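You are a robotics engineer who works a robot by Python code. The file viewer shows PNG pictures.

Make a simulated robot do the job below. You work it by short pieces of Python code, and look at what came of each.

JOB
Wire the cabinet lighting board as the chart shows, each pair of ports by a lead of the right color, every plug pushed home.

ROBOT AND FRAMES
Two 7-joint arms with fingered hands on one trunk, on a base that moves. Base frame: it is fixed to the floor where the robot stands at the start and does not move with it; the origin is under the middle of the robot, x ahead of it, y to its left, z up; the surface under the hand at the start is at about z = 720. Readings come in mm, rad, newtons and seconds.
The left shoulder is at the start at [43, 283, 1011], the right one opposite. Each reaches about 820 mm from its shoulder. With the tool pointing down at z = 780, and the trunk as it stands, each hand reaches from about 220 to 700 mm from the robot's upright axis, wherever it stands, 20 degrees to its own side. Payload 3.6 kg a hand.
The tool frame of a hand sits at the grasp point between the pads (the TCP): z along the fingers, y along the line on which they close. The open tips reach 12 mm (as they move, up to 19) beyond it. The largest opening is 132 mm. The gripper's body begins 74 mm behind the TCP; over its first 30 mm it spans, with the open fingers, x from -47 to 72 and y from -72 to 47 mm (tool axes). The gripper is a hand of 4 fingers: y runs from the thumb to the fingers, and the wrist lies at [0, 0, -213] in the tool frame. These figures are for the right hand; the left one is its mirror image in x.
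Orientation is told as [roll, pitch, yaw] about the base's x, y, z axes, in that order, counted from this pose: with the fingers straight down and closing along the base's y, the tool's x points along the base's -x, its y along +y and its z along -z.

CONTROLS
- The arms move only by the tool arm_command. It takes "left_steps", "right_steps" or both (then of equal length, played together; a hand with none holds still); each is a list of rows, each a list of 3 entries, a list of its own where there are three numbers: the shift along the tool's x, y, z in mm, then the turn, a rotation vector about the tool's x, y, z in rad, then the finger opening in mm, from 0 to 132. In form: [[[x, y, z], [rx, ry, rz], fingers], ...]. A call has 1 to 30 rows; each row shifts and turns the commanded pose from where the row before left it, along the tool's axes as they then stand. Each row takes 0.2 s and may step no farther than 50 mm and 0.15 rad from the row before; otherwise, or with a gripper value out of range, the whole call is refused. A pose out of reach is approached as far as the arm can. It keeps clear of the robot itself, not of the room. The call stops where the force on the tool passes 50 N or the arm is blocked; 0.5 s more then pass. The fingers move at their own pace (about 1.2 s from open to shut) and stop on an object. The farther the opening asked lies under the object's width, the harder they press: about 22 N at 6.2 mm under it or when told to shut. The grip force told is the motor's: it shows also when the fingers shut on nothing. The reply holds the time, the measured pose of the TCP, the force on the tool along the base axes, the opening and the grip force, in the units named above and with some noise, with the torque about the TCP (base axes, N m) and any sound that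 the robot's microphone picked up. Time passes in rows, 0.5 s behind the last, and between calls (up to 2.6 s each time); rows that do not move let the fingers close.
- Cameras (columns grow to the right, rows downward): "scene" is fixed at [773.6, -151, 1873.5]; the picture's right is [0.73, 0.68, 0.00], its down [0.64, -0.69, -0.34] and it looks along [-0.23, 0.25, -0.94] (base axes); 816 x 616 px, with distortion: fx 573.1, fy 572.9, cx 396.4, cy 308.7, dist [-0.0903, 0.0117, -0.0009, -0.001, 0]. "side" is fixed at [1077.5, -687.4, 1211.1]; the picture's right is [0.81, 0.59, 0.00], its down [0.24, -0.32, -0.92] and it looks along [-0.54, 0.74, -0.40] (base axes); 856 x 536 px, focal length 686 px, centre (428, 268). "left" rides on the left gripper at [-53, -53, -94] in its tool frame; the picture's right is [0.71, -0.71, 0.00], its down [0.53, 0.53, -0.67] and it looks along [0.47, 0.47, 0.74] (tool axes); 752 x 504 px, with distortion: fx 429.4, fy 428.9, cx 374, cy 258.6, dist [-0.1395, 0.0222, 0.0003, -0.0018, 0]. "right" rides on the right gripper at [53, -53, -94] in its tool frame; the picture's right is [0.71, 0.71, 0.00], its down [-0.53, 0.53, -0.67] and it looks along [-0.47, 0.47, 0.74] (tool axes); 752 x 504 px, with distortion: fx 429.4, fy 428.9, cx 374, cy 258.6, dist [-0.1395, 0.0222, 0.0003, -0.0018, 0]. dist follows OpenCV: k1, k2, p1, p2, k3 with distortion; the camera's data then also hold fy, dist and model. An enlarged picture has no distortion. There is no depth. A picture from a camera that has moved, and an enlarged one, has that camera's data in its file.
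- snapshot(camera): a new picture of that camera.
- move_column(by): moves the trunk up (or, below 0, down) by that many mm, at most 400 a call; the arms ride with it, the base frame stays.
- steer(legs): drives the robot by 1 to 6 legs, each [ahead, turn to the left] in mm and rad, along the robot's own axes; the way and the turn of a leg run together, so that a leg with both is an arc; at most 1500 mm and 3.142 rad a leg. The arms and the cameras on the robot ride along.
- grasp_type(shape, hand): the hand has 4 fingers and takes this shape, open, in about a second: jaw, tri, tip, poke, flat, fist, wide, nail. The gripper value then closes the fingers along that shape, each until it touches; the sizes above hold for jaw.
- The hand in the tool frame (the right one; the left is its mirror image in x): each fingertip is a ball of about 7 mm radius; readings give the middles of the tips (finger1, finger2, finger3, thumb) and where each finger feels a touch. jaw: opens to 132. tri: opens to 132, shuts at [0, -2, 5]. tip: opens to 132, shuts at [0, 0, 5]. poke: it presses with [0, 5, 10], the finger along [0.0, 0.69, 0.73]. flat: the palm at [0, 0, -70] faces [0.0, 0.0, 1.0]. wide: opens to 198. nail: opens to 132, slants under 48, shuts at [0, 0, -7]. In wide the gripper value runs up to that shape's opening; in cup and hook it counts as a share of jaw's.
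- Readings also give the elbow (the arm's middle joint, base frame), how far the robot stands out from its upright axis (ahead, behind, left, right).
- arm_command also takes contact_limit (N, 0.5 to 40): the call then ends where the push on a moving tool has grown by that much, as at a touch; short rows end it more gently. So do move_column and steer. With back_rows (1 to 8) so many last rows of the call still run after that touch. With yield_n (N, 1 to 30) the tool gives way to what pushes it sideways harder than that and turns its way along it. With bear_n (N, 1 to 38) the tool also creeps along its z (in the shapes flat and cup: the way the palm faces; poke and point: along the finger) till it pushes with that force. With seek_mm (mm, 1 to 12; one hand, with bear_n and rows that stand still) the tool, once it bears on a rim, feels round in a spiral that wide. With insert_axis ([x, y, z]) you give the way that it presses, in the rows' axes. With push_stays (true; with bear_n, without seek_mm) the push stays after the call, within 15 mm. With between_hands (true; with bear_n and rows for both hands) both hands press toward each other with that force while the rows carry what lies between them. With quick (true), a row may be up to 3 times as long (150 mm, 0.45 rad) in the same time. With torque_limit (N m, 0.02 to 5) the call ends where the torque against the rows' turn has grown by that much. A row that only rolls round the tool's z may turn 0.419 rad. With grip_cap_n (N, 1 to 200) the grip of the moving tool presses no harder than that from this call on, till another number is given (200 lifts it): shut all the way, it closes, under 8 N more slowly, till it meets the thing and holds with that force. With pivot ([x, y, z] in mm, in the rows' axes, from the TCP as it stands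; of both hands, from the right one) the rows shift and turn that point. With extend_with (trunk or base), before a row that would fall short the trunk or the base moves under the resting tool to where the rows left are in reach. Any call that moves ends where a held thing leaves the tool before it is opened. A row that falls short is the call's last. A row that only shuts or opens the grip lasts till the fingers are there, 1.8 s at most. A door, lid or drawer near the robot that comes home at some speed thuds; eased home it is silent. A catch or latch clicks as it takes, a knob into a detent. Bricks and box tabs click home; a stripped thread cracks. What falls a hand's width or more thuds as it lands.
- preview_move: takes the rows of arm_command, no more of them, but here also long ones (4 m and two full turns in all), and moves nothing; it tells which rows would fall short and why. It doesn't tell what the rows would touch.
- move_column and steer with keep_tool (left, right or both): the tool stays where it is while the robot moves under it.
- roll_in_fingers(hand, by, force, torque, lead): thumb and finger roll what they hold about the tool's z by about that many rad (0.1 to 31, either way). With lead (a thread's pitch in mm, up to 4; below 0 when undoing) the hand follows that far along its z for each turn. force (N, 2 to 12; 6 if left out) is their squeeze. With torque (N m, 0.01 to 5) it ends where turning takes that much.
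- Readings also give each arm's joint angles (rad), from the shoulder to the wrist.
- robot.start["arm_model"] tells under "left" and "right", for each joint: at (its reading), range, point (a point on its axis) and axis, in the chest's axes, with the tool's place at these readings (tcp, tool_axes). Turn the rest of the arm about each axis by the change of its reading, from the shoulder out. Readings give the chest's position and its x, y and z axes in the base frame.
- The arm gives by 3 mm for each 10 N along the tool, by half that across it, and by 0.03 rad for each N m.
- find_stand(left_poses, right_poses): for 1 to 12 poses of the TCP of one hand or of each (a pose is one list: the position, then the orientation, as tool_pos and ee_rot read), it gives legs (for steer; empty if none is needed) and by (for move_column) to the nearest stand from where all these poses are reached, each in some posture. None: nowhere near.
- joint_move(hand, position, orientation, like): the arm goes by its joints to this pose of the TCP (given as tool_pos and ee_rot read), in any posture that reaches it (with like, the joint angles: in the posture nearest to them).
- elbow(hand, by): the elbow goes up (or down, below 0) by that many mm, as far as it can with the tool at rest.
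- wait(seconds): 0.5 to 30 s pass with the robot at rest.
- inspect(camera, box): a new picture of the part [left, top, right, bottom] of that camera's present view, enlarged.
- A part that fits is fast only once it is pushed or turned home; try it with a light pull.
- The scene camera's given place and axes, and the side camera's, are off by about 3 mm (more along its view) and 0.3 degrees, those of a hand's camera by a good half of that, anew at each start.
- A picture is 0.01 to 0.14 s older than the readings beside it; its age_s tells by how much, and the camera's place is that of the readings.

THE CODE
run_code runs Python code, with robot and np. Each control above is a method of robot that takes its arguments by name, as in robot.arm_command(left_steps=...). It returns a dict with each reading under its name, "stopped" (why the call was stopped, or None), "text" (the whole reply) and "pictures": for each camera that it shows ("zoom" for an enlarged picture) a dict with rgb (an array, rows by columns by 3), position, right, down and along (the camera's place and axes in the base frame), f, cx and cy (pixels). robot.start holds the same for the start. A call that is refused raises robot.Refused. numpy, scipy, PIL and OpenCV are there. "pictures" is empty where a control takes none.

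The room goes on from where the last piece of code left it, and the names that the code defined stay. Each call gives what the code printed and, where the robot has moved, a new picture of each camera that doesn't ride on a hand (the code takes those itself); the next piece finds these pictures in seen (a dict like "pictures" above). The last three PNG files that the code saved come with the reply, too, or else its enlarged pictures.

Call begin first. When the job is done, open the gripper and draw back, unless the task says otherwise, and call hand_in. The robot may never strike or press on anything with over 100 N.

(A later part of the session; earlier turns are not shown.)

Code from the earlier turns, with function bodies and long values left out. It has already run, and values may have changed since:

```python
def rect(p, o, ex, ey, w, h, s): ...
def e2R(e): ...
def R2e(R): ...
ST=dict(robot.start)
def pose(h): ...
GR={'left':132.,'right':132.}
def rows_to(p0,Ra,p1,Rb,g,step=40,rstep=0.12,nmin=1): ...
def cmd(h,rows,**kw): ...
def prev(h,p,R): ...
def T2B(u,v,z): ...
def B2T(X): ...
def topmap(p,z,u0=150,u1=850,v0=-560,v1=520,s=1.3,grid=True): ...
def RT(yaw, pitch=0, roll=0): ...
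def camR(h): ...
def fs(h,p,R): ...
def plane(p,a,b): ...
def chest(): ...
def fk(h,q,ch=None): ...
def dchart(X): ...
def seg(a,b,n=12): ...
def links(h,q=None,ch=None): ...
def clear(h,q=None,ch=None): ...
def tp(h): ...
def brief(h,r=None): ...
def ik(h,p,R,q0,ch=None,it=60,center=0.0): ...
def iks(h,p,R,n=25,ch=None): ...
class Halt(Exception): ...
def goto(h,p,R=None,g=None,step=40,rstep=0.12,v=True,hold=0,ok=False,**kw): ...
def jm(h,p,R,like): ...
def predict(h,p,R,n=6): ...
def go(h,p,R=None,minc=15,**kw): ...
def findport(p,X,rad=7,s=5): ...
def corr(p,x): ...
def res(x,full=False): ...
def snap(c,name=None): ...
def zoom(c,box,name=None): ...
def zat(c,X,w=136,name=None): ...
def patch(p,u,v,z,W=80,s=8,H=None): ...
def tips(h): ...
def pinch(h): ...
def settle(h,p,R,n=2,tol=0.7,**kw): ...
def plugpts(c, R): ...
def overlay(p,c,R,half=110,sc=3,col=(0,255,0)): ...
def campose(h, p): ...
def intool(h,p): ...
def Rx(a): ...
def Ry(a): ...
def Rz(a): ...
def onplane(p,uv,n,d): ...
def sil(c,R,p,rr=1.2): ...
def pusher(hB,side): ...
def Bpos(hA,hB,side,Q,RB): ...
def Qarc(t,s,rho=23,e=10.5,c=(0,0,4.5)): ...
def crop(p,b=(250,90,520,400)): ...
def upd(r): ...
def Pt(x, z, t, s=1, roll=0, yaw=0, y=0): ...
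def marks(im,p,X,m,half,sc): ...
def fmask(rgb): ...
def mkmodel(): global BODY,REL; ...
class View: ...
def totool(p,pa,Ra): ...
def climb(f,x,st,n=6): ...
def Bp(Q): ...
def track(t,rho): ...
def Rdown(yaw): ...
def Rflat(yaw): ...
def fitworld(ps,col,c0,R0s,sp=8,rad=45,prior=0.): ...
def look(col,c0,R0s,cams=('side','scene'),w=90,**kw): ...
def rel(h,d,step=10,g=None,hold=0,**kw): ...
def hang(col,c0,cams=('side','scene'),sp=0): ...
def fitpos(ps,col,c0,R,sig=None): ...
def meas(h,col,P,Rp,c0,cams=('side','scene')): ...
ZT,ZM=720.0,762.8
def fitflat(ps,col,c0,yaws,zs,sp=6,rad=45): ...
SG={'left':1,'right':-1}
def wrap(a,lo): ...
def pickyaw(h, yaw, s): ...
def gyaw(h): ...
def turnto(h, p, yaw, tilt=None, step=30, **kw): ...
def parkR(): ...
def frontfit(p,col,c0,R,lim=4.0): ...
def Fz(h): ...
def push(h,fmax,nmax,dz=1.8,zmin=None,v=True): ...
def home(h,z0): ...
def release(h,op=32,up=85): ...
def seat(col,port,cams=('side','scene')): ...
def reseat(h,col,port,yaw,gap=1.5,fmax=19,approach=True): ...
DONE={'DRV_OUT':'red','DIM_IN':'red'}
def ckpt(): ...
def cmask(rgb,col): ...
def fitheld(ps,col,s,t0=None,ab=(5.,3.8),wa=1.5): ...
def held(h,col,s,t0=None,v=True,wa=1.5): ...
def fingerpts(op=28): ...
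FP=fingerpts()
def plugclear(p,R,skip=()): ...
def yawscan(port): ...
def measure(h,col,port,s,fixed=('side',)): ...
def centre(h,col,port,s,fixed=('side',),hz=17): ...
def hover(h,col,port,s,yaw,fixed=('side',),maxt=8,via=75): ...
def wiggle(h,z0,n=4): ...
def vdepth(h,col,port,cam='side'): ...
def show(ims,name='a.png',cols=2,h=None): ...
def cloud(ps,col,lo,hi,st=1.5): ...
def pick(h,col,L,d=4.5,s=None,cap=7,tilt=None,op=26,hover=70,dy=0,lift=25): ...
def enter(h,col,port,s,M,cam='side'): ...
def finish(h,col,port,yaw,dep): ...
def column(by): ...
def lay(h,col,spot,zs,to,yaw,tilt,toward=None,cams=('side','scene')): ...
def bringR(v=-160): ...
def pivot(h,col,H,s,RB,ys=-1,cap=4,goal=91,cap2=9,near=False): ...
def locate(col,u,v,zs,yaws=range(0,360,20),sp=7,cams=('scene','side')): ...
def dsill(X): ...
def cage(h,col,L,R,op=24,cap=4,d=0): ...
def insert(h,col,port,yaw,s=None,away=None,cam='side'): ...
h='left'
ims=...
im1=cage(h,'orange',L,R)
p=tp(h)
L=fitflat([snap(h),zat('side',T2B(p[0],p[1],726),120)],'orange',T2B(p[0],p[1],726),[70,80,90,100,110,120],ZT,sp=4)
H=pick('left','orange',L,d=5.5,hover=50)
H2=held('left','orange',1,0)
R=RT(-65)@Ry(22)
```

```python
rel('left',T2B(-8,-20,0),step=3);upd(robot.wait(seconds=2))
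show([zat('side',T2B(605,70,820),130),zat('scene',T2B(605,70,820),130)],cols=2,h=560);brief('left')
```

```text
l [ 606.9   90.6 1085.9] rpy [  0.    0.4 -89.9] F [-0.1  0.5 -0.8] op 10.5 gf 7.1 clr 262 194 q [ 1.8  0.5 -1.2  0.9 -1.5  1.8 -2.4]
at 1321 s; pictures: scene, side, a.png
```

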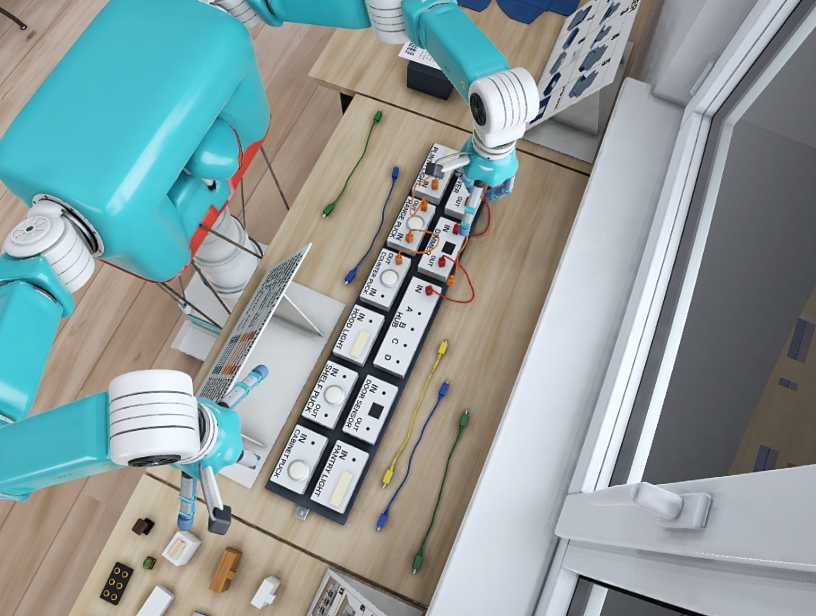

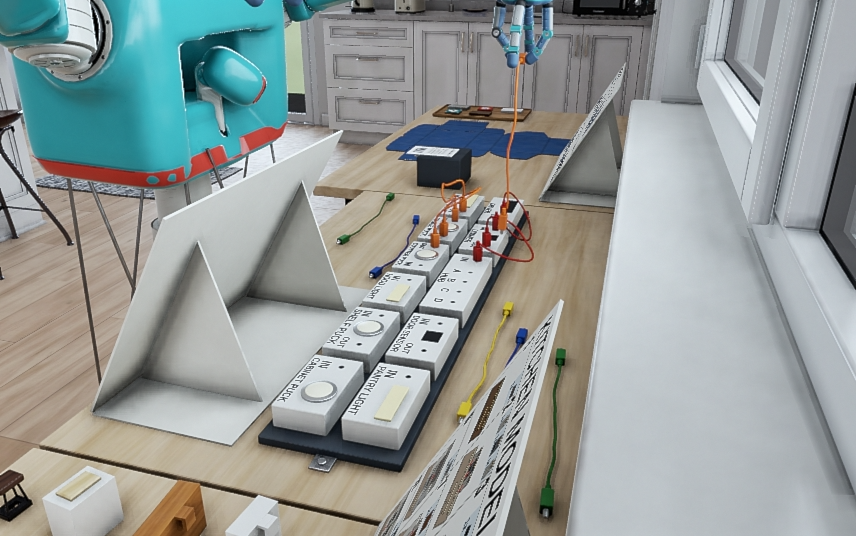

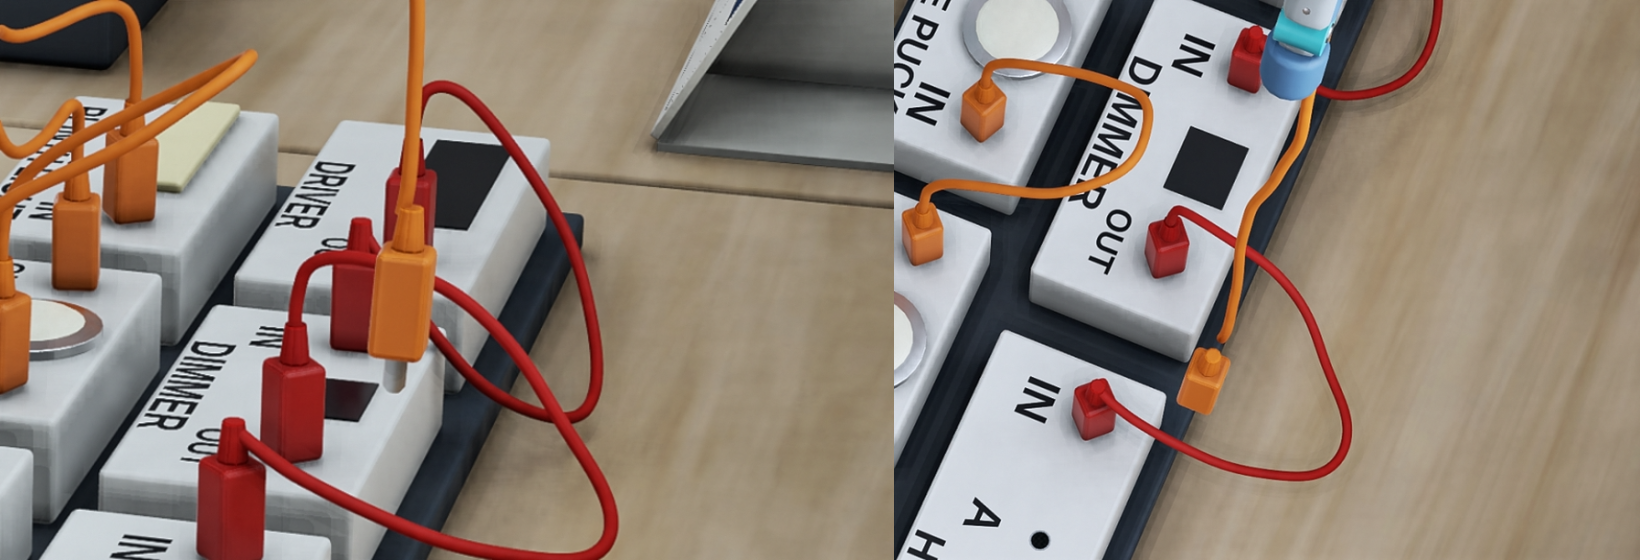

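```python
upd(robot.wait(seconds=5))
show([zat('side',T2B(600,35,845),50),zat('scene',T2B(600,35,845),50)],cols=2,h=560)
```

```text
at 1329 s; pictures: scene, side, a.png
```

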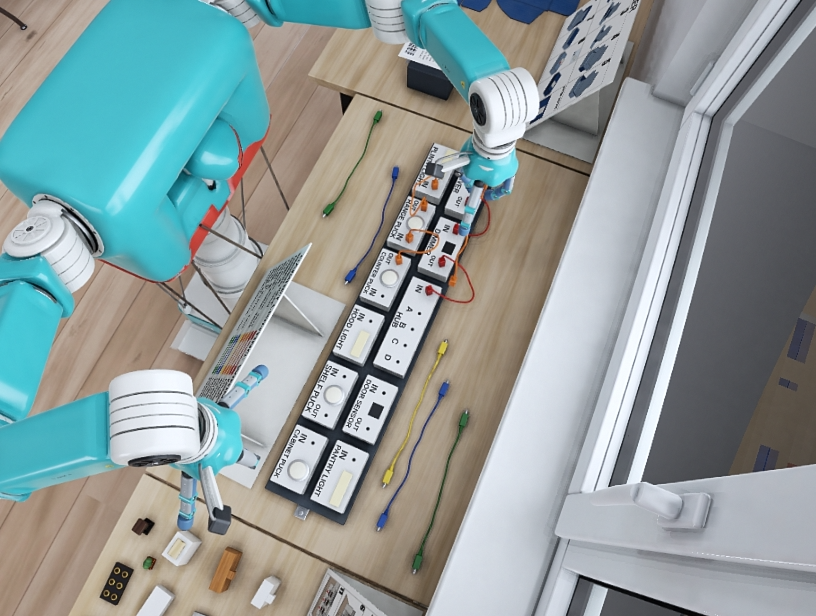

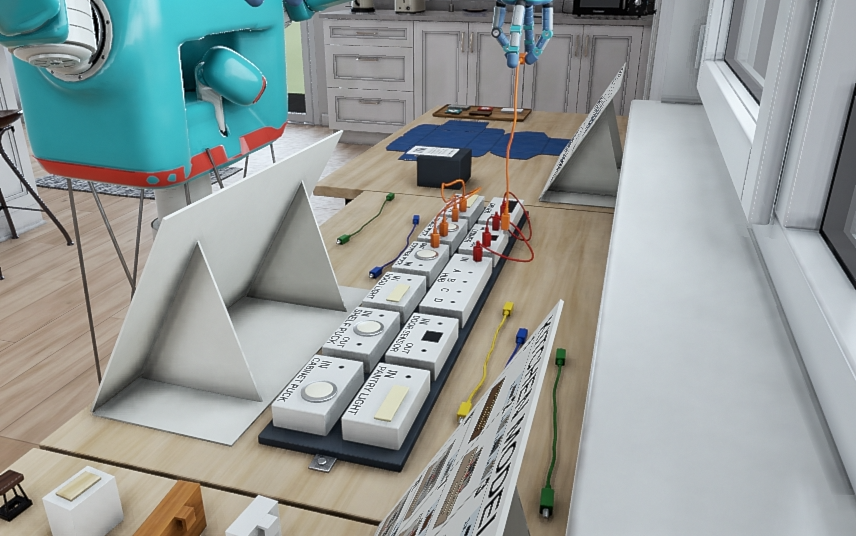

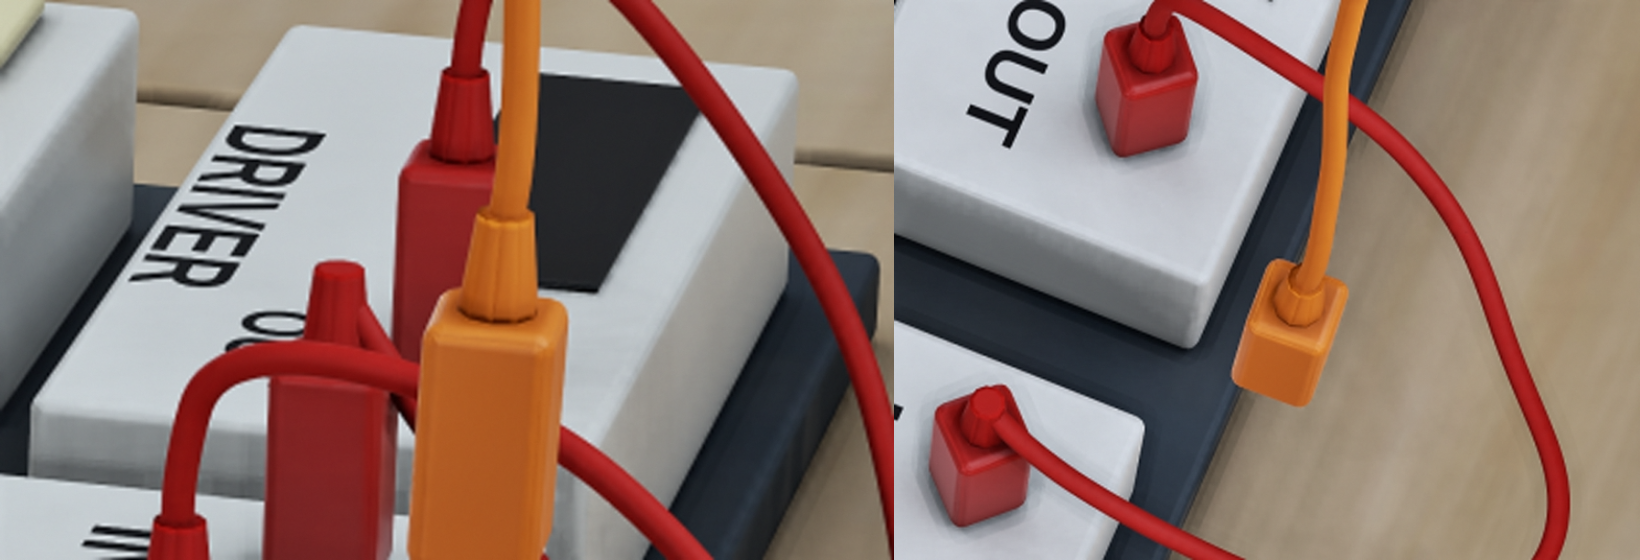

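```python
R=RT(-68)@Ry(-22)
go('left',T2B(590,75,1110),R,step=5,rstep=0.04)
go('left',T2B(527,-185,1075),R,step=7)
upd(robot.wait(seconds=5))
pa,Ra=pose('left');g=pa-Ra[:,0]*[1,1,0]*60-[0,0,245]
F=look('orange',g,[Rdown(y) for y in(0,45)],cams=('side','scene'),w=130,sp=12,rad=55,prior=2.)
print(B2T(F['tip']-pa));show(F['ims'],h=400)
```

```text
l [ 590.9   76.2 1110.3] rpy [ -0.1 -22.1 -67.9] F [-0.9 -0.1 -0.6] op 10.4 gf 7.0 clr 258 224 q [ 1.7  0.7 -1.   1.3 -1.4  1.5 -1.8]  
l [ 526. -185. 1076.] rpy [ -0.1 -22.1 -67.9] F [-0.2  0.5  0. ] op 10.4 gf 7.1 clr 150 254 q [ 1.9  0.1 -1.1  0.9 -1.5  1.4 -1.6]  
plug c [ 546.6 -238.9  833.2] tip [ 546.4 -238.8  810.2] axis [  -1.    0. -100.] 563
[  20.4  -54.  -265.8]
at 1346 s; pictures: scene, side, a.png
```

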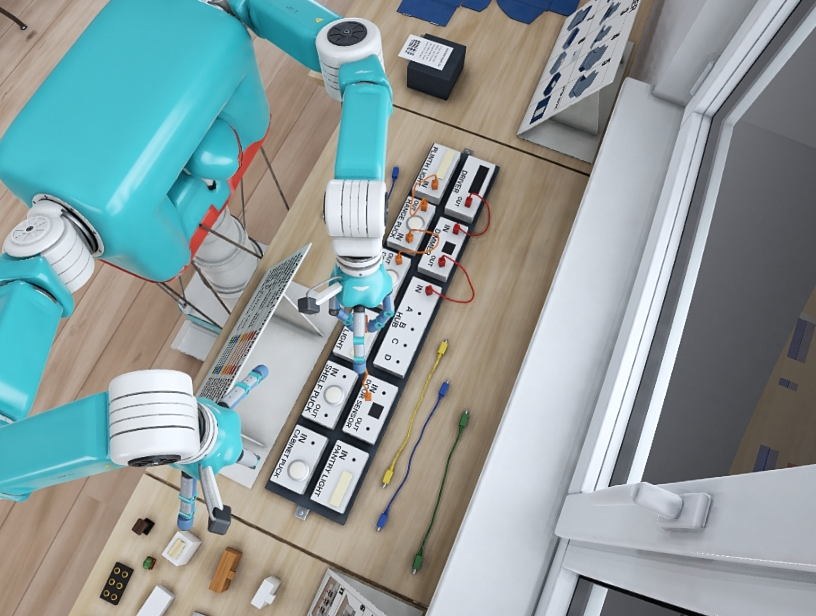

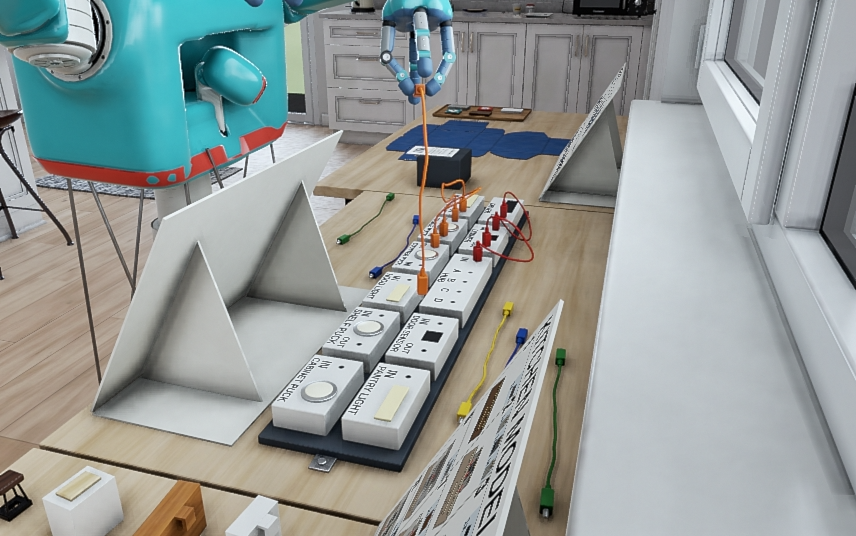

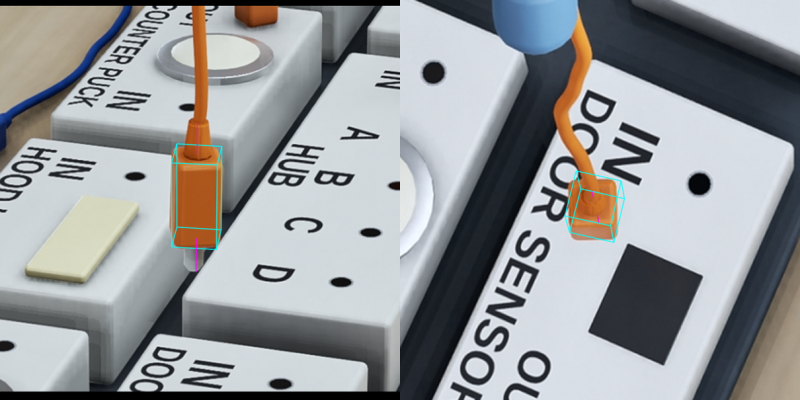

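```python
def findhang(h,col,off=55,drop=255,wait=4):
    upd(robot.wait(seconds=wait));pa,Ra=pose(h);x=Ra[:,0]*[1,1,0];x/=np.linalg.norm(x);g=pa-SG[h]*x*off-[0,0,drop]
    F=look(col,g,[Rdown(y) for y in(0,45)],cams=('side','scene'),w=130,sp=12,rad=55,prior=2.)
    print('  hang offset',B2T(F['tip']-pa));return F
def laydown(h,tip,spot,zs,toward):
    d=np.array([spot[0],spot[1],0])-tip*[1,1,0]
    rel(h,d,step=5); upd(robot.wait(seconds=3))
    rel(h,[0,0,zs-tip[2]-2],step=8)
    dv=(toward-spot)*[1,1,0];dv/=np.linalg.norm(dv)
    rel(h,dv*30+[0,0,-5],step=5);rel(h,dv*35+[0,0,-22],step=6);rel(h,dv*30+[0,0,-32],step=8)
laydown('left',F['tip'],T2B(543,-243,0),ZM,T2B(540,0,0))
turnto('left',T2B(520,-55,880),0,Rx(40),step=14);brief('left')
H=held('left','orange',1)
show([zat('side',T2B(540,-130,820),300),zat('scene',T2B(540,-130,820),220)]+H['ims'],cols=3,h=450)
```

```text
l [520.  -54.1 880. ] rpy [-40.4   0.2   0.2] F [ 0.5  0.3 -0.6] op 10.4 gf 6.9 clr 116 180 q [ 1.2  0.5 -1.2  1.5 -1.5  0.9 -0.5]  
held [ 5.6  3.9 -0.8  0.1 -3.7  0. ] tip [28.6  0.1  4. ] 322 op 10.4
at 1360 s; pictures: scene, side, a.png
```

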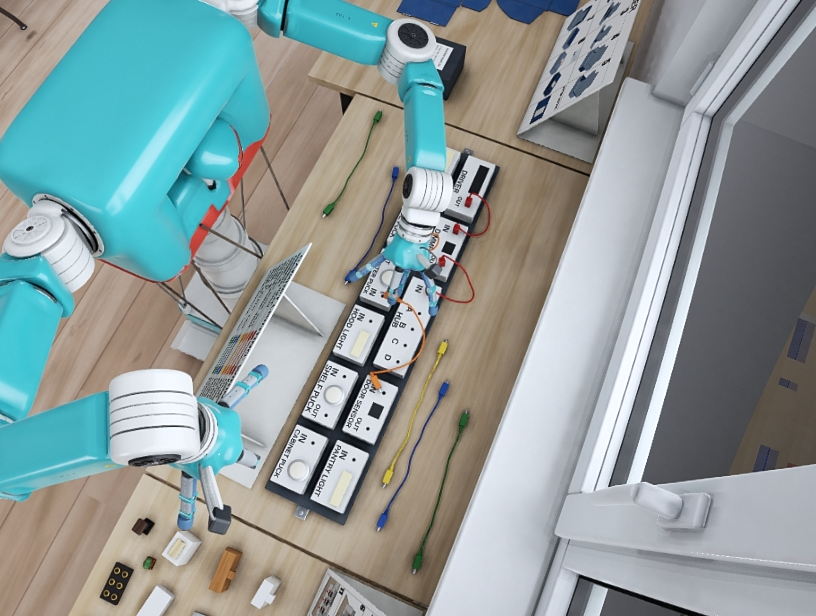

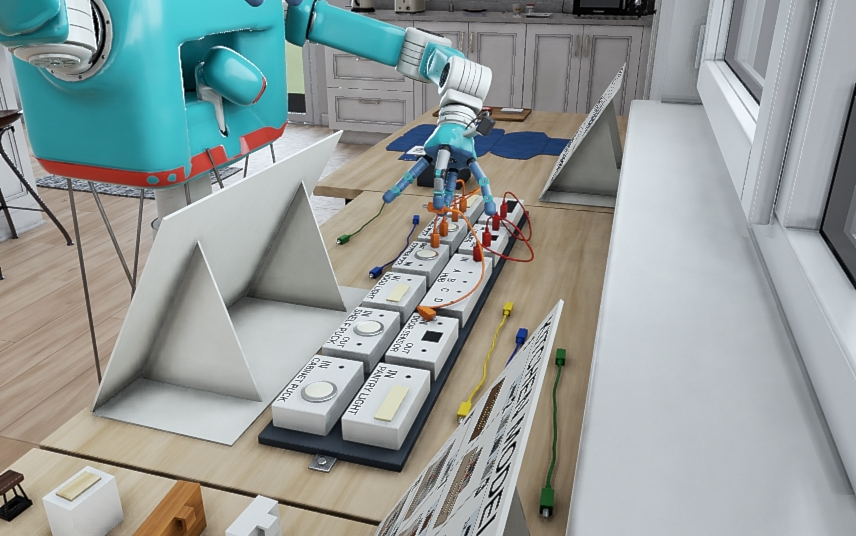

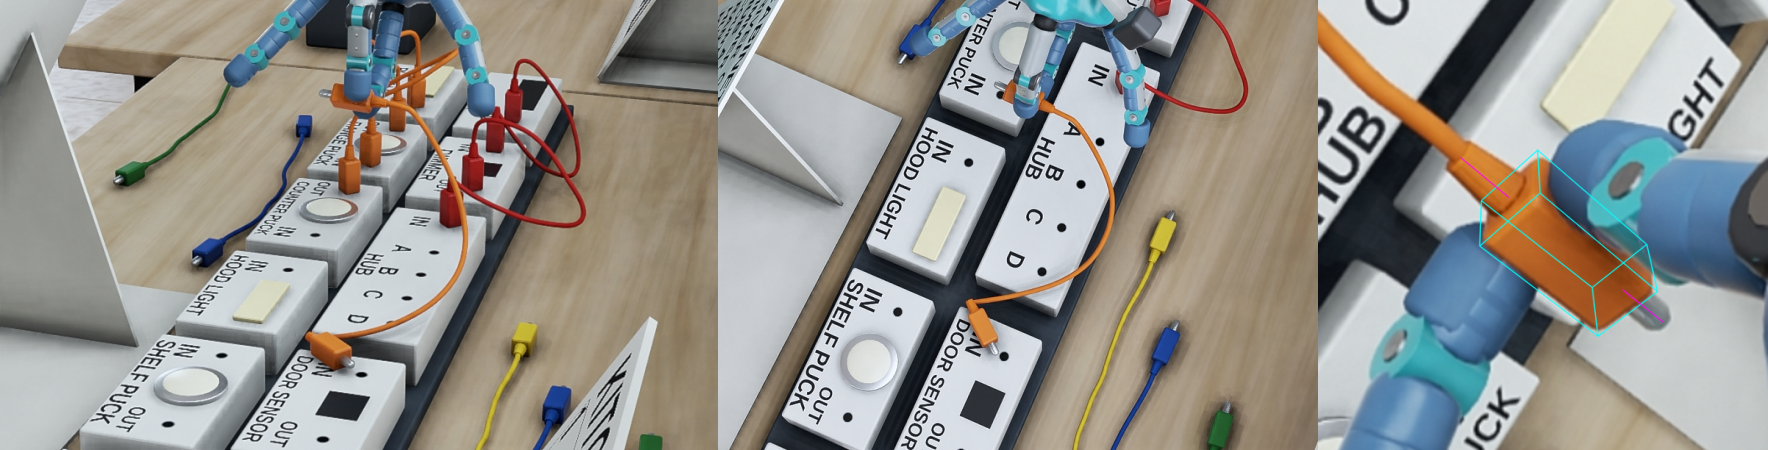

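```python
def insert(h,col,port,yaw,s=None,away=None,cam='side',via=75):
    s=s or SG[h]
    M=hover(h,col,port,s,yaw,fixed=(cam,) if cam else (),via=via)
    dep,ims=enter(h,col,port,s,M,cam)
    finish(h,col,port,yaw,dep)
    for k in range(3):
        if away is not None: go(h,away,None,v=False)
        x,im2=seat(col,port)
        if x[0]<1.0 or k==2: break
        reseat(h,col,port,yaw+(x[1]-yaw+45)%90-45,gap=x[0])
    return M['ims']+ims[-1:]+im2
def parkR():
    p=tp('right');go('right',T2B(545,p[1]-40,p[2]+70),None,v=False); go('right',T2B(560,min(-260,p[1]-100),1020),None,v=False); go('right',T2B(470,-400,1090),None,v=False)
rel('left',T2B(0,-12,-6),step=4)
bringR(-280); H=held('left','orange',1); H=pivot('left','orange',H,1,RT(90)); parkR()
show(H['seq']+[zat('side',T2B(540,-130,820),300),zat('scene',T2B(540,-130,820),220)],cols=5,h=330)
```

```text
held [ 5.4  3.9 -1.8  0.1 -3.4 -0.1] tip [28.6  0.1  3.5] 322 op 10.4
  pivot 1:0(1N) 18:5(1N) 35:28(2N) 52:53(1N) 69:72(1N) 80:90(1N)
held [ 5.3  3.8 86.5 -0.3  0.  -0.5] tip [-2.1 -0.3 28.9] 250 op 7.2
at 1383 s; pictures: scene, side, a.png
```

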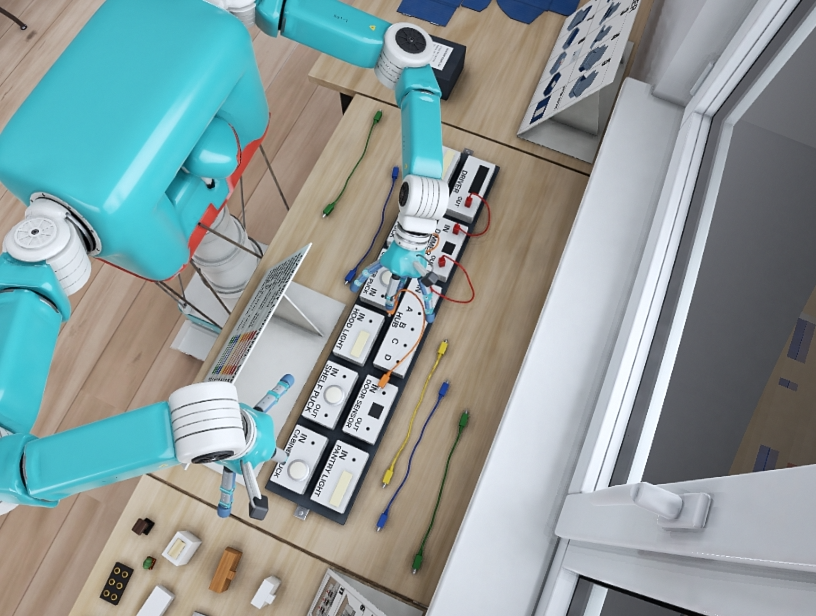

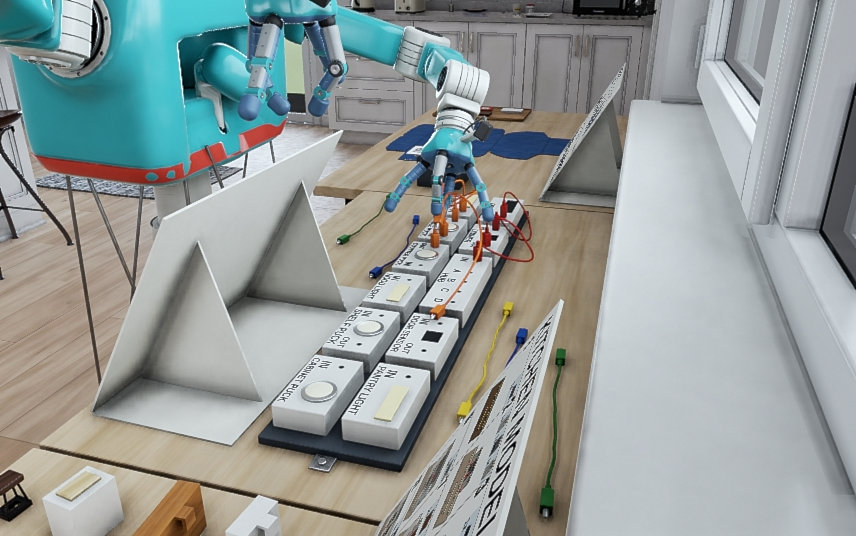

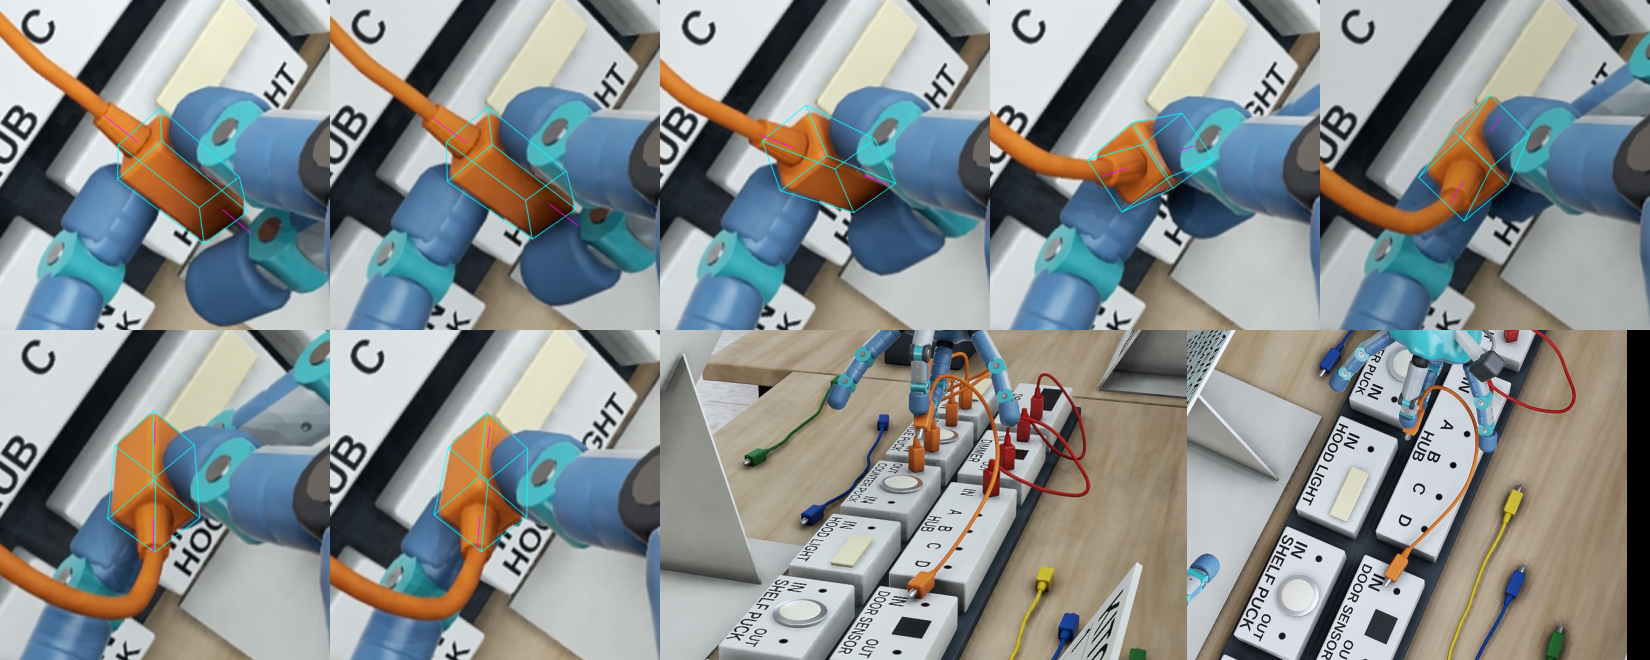

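```python
turnto('left',T2B(505,-55,850),-40,step=8);brief('left')
i0=zat('scene',T2B(540,-130,820),200)
ims=insert('left','orange','CNT_IN',-40,away=T2B(430,250,960),via=40)
show(ims+[i0],cols=3,h=400)
```

```text
l [505.5 -55.9 849.5] rpy [  0.2  -0.1 -39.9] F [ 0.2  0.2 -0.4] op 7.2 gf 9.2 clr 86 223 q [ 1.5  0.2 -1.4  1.2 -1.6  1.4 -1. ]  
  e [ 1.8 -1.2 17.5] | pose [ 1.3 -1.  18.6] hand 0.6 side [ 0.4 -1.4] 0.99 0.00 | [ 6.5  3.5 86.3] ax [ 0. -0.]
  e [-0.4  0.4 17.1] | pose [-0.2  1.2 18.3] hand 0.0 side [-0.6 -1.5] 0.99 0.00 | [ 6.7  3.4 86.3] ax [ 0. -0.]
  push 31.9/-0.8 30.9/-0.5 30.0/0.6 27.9/1.6 28.2/3.4 26.5/2.7 26.2/5.9 25.7/8.0 F [0.4 2.5 8. ] T [0.03, -0.01, -0.02]
  seen depth 4.2 lateral 1.5 fit 0.96 0.00
  push 24.1/9.2 F [0.2 1.7 9.2] T [-0.02, 0.0, 0.03]
  seen depth 4.3 lateral 1.3 fit 0.95 0.00
  regrip [-1.2 -0.5 29.8] [0.2 0.2 5.2] [ 0.3  0.3 -0.1]
  push 29.3/1.6 29.1/3.6 28.3/7.3 27.8/9.9 25.6/12.5 25.2/15.0 22.7/12.8 22.4/14.7 21.1/18.0 20.8/20.3 F [-2.5  2.8 20.3] T [0.05, -0.06, 0.03]
CNT_IN orange gap 0.1 yaw 49 score 675
at 1425 s; pictures: scene, side, a.png
```

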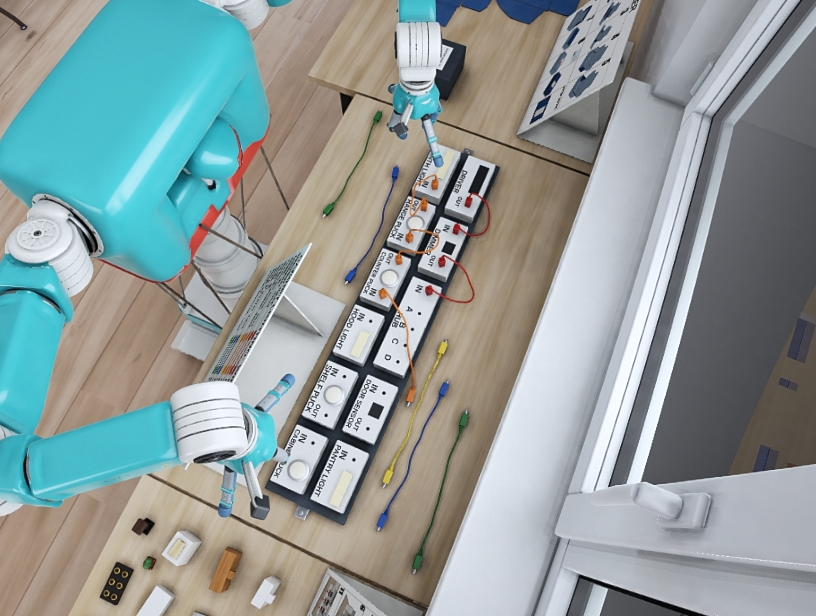

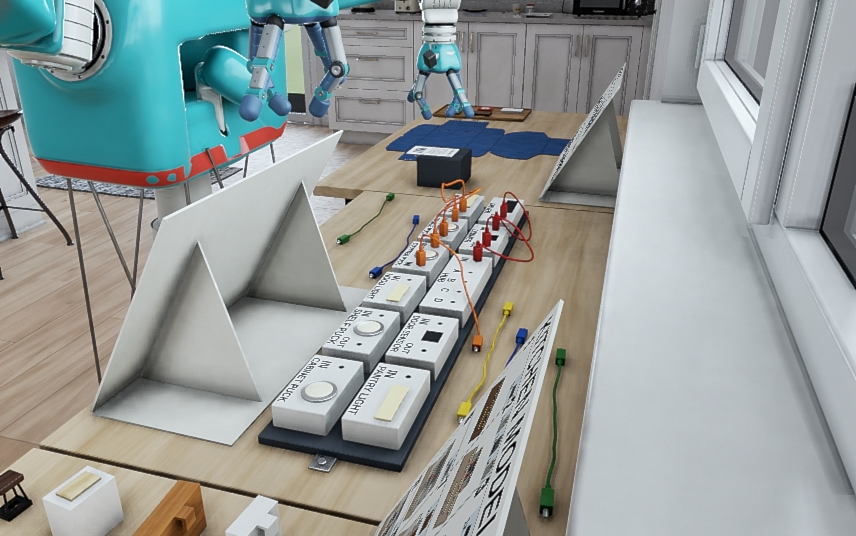

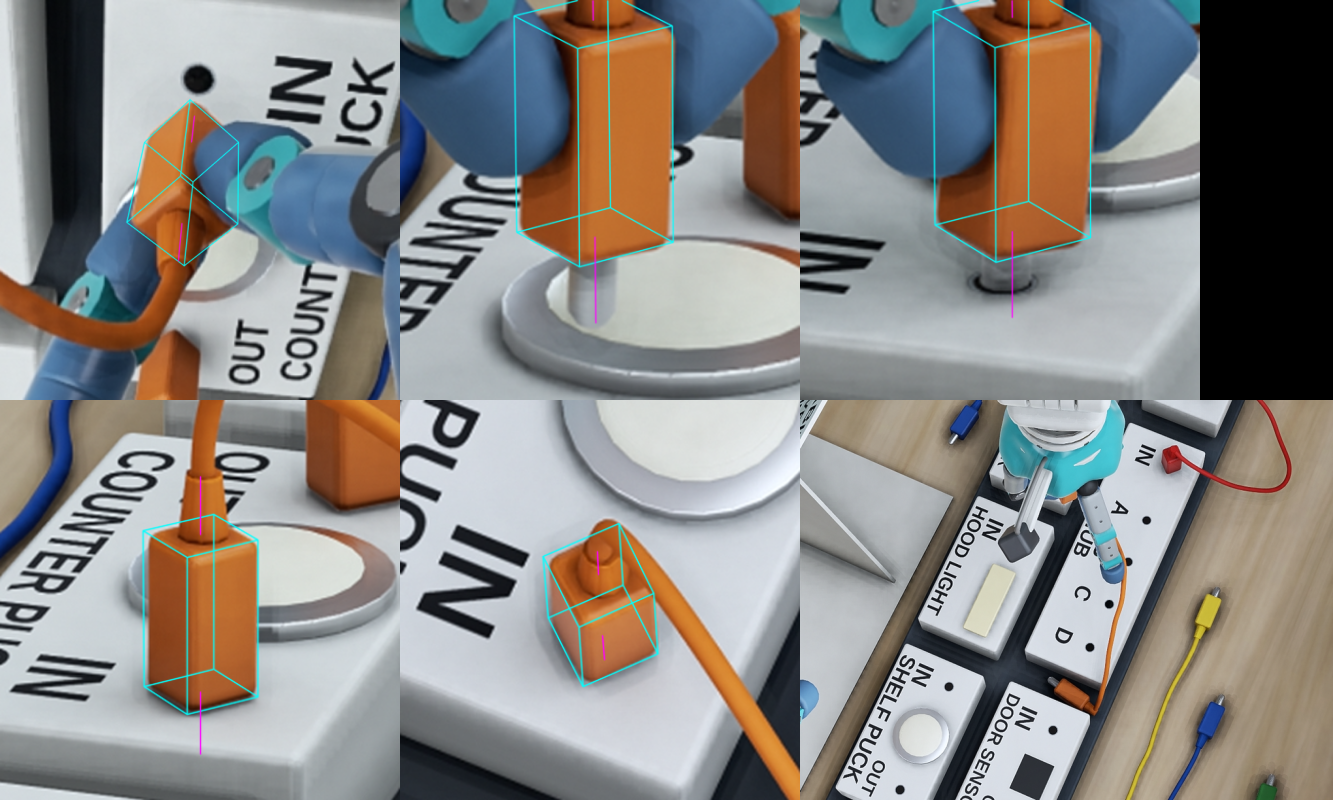

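```python
L=locate('orange',612,-195,ZT)
print(np.round(FP[::3]))
print(tips('right'),tips('left'),ST['left_opening'])
ps=[zat('scene',T2B(570,-130,770),130),zat('side',T2B(570,-130,770),200)]
g=cloud(ps,'orange',(470,-230,720),(640,-30,860))
for v in range(-40,-220,-15):
    k=np.abs(g[:,1]-v)<1.6
    if k.any(): print(v,np.median(g[k],0),k.sum())
show(ps+L['ims'],cols=2,h=600)
```

```text
flat [ 611.2 -186.7  726.2] yaw 275.8 627
  clear [(-20, 99), (-10, 99), (0, 99), (10, 99), (20, 99)]
[[ 35.   0. -75.]
 [ 46.   0. -56.]
 [ 52.   0. -43.]
 [ 63.   0. -26.]
 [ 70.   0. -14.]
 [ 74.   0.  -3.]
 [ 35.   0. -75.]
 [ 51.   0. -56.]
 [ 62.   0. -43.]
 [ 73.   0. -32.]
 [ 80.   0. -25.]
 [ 88.   0. -14.]
 [  0.  35. -75.]
 [  0.  43. -51.]
 [  0.  49. -35.]
 [  0.  39. -21.]
 [  0.  32. -12.]
 [  0.  25.  -2.]
 [-35.   0. -75.]
 [-46.   0. -56.]
 [-52.   0. -43.]
 [-63.   0. -26.]
 [-70.   0. -14.]
 [-74.   0.  -3.]
 [-35.   0. -75.]
 [-51.   0. -56.]
 [-62.   0. -43.]
 [-73.   0. -32.]
 [-80.   0. -25.]
 [-88.   0. -14.]
 [  0. -35. -75.]
 [  0. -43. -51.]
 [  0. -49. -35.]
 [  0. -39. -21.]
 [  0. -32. -12.]
 [  0. -25.  -2.]]
[[ 92.7   0.5  -6.1]
 [  0.   16.7   4.4]
 [-95.8  -0.7  -9.1]
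 [  0.  -17.1   4.3]] [[-96.1   0.1  -9. ]
 [ -0.1  22.7   5.3]
 [ 96.3   0.   -8.8]
 [  0.4 -22.3   4.7]] 34.1
-55 [525.5 -56.  814.5] 27
-70 [546.5 -69.5 810. ] 59
-85 [560. -86. 798.] 69
-100 [ 566. -101.  792.] 80
-115 [ 573.5 -115.2  781.5] 84
-130 [ 585.5 -130.2  762. ] 76
-145 [ 597.5 -144.5  748.5] 99
-160 [ 606.5 -161.   733.5] 113
-175 [ 609.5 -176.   729. ] 242
-190 [ 611.  -189.5  736.5] 410
-205 [ 612.5 -204.5  766.5] 166
at 1425 s; pictures: a.png
```

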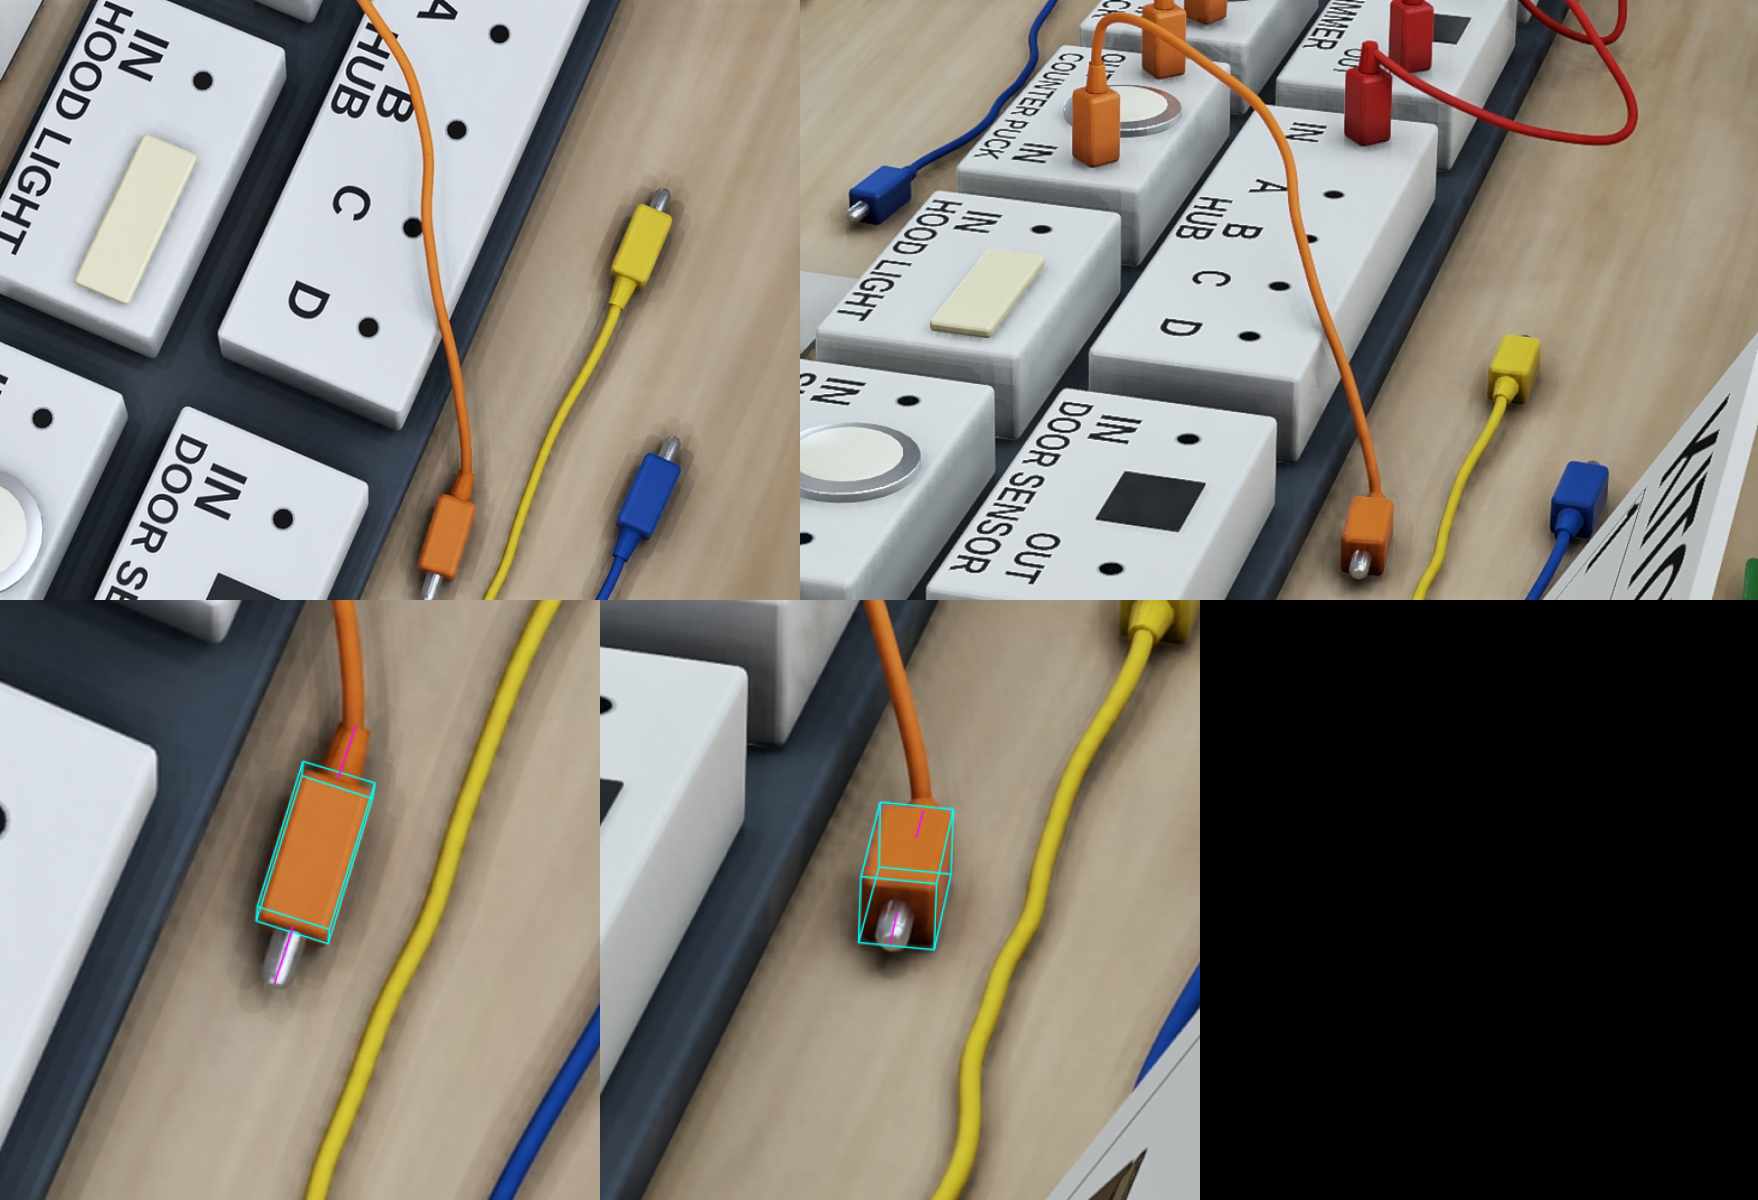

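```python
h='right';GR[h]=22
print(predict(h,T2B(577,-120,850),RT(98)),predict(h,T2B(577,-120,780),RT(98)))
go(h,T2B(560,-300,1050),RT(98),v=False);go(h,T2B(577,-125,930),RT(98),v=False);go(h,T2B(577,-120,835),RT(98),step=15,hold=1)
ps=[zat('side',T2B(570,-130,770),160),snap(h)]
g=cloud(ps+[],'orange',(530,-170,725),(625,-70,830),st=1.2)
for v in range(-85,-165,-8):
    k=np.abs(g[:,1]-v)<1.3
    if k.any(): print(v,np.median(g[k],0),k.sum(),np.ptp(g[k],axis=0))
show(ps,cols=2,h=560)
```

```text
([70, 108], np.float64(0.0004230619308492347), array([ 1.4,  0.5, -1.4,  1.2,  1.5, -1.4, -2.3])) ([31, 108], np.float64(0.0008558306378664765), array([ 1.3,  0.4, -1.4,  1.1,  1.5, -1.3, -2.4]))
r [ 576.1 -118.9  837. ] rpy [-0.1 -0.3 97.6] F [0.3 0.3 0.5] op 22.1 gf 0.0 clr 63 108 q [ 1.4  0.5 -1.4  1.2  1.5 -1.4 -2.3]  
-101 [ 566.  -101.6  785. ] 3 [0.  0.  2.4]
-109 [ 570.8 -110.   783.8] 69 [ 4.8  1.2 15.6]
-117 [ 574.4 -116.   780.2] 66 [ 4.8  1.2 20.4]
-125 [ 580.4 -124.4  770.6] 71 [ 4.8  1.2 19.2]
-133 [ 587.6 -132.8  761. ] 83 [ 6.   1.2 20.4]
-141 [ 593.6 -141.2  753.8] 105 [ 6.   1.2 25.2]
-149 [ 599.6 -149.6  746.6] 107 [ 6.   1.2 25.2]
-157 [ 602.6 -156.8  744.2] 14 [ 1.2  0.  12. ]
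at 1429 s; pictures: scene, side, a.png
```

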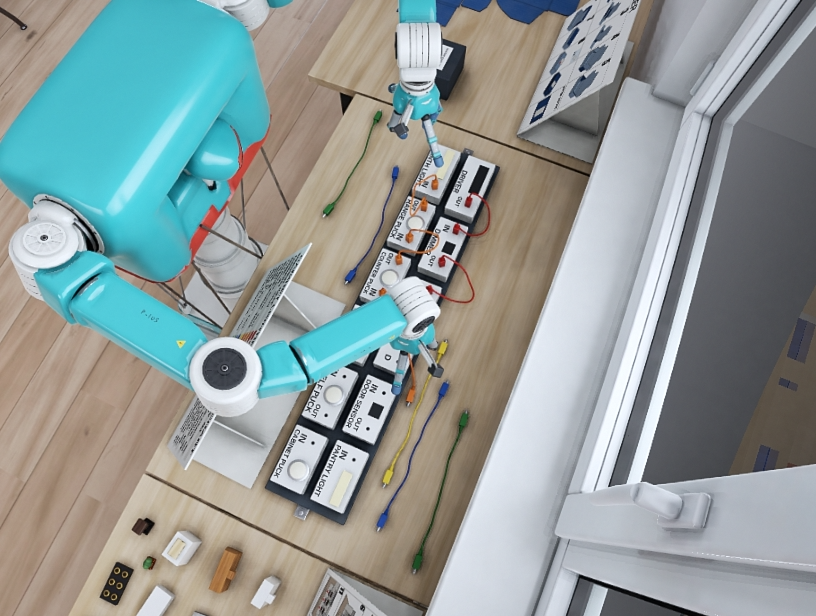

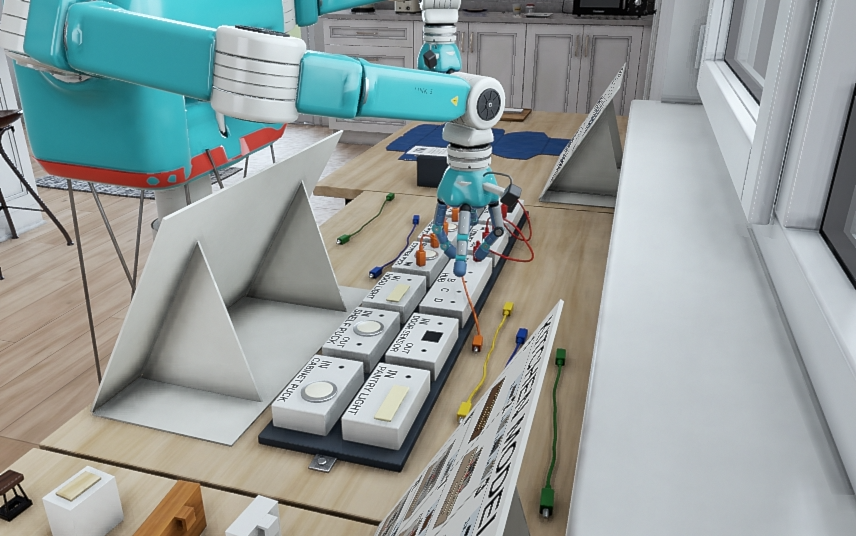

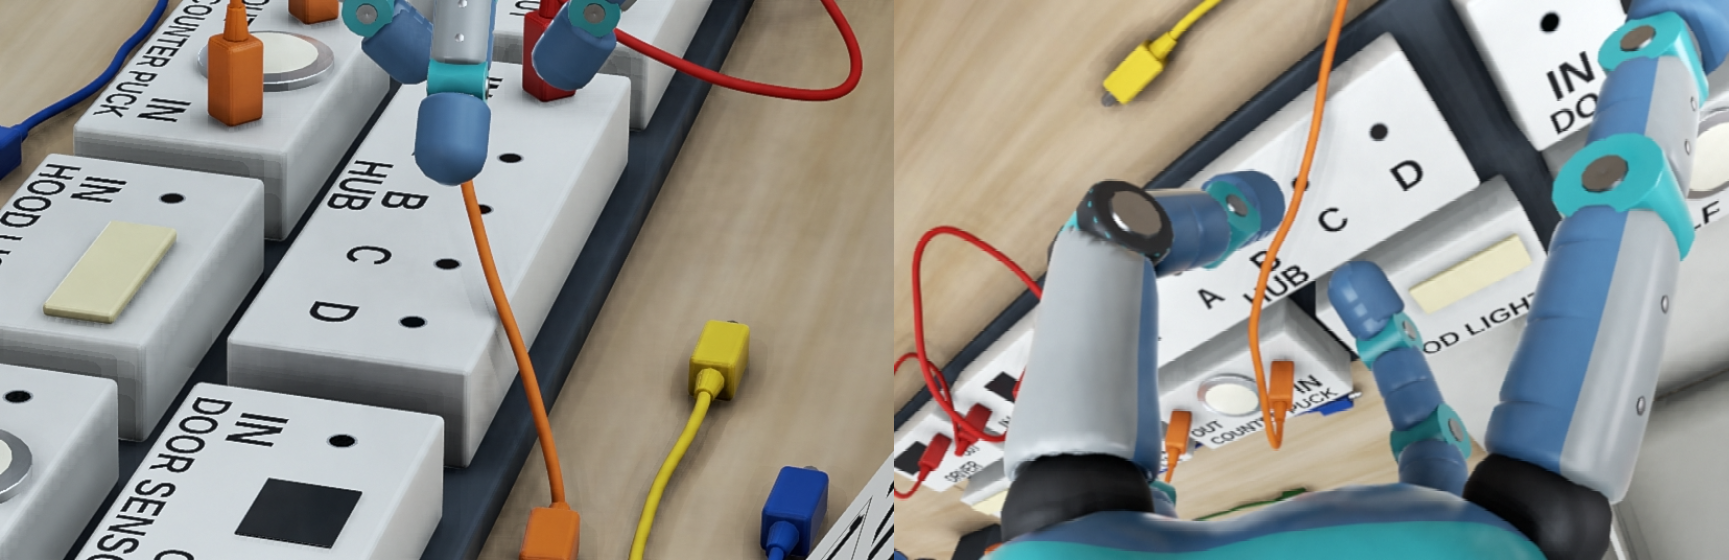

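```python
def elbow(h,by):
    upd(robot.elbow(hand=h,by=by));brief(h);print('  elbow',B2T(ST[h+'_elbow']) if h+'_elbow' in ST else '')
elbow(h,60)
go(h,T2B(578,-121,795),RT(98),step=8,hold=1,v=False)
go(h,T2B(578,-121,778.5),RT(98),step=4,hold=1,contact_limit=3)
i0=snap(h)
cmd(h,[[[0,0,0],[0,0,0],0]]*3,grip_cap_n=6);brief(h)
show([i0,snap(h),zat('side',T2B(578,-121,775),100)],cols=3,h=420)
```

```text
r [ 576.1 -118.9  837.4] rpy [-0.1 -0.3 97.6] F [0.3 0.1 0.3] op 22.1 gf 0.0 clr 117 109 q [ 1.7  0.5 -1.8  1.2  1.9 -1.1 -2.3]  
  elbow [ 392.8 -315.5 1164. ]
r [ 577.3 -120.4  778.5] rpy [ 0.1  0.2 98.2] F [-0.6 -1.3  0. ] op 22.1 gf 0.1 clr 81 108 q [ 1.6  0.4 -1.8  1.1  1.8 -1.1 -2.4]  
r [ 577.2 -120.5  779. ] rpy [-0.1  0.2 98.2] F [ 0.3 -0.1  0.6] op 0.0 gf 5.8 clr 81 107 q [ 1.6  0.4 -1.8  1.1  1.8 -1.1 -2.4]
at 1435 s; pictures: scene, side, a.png
```

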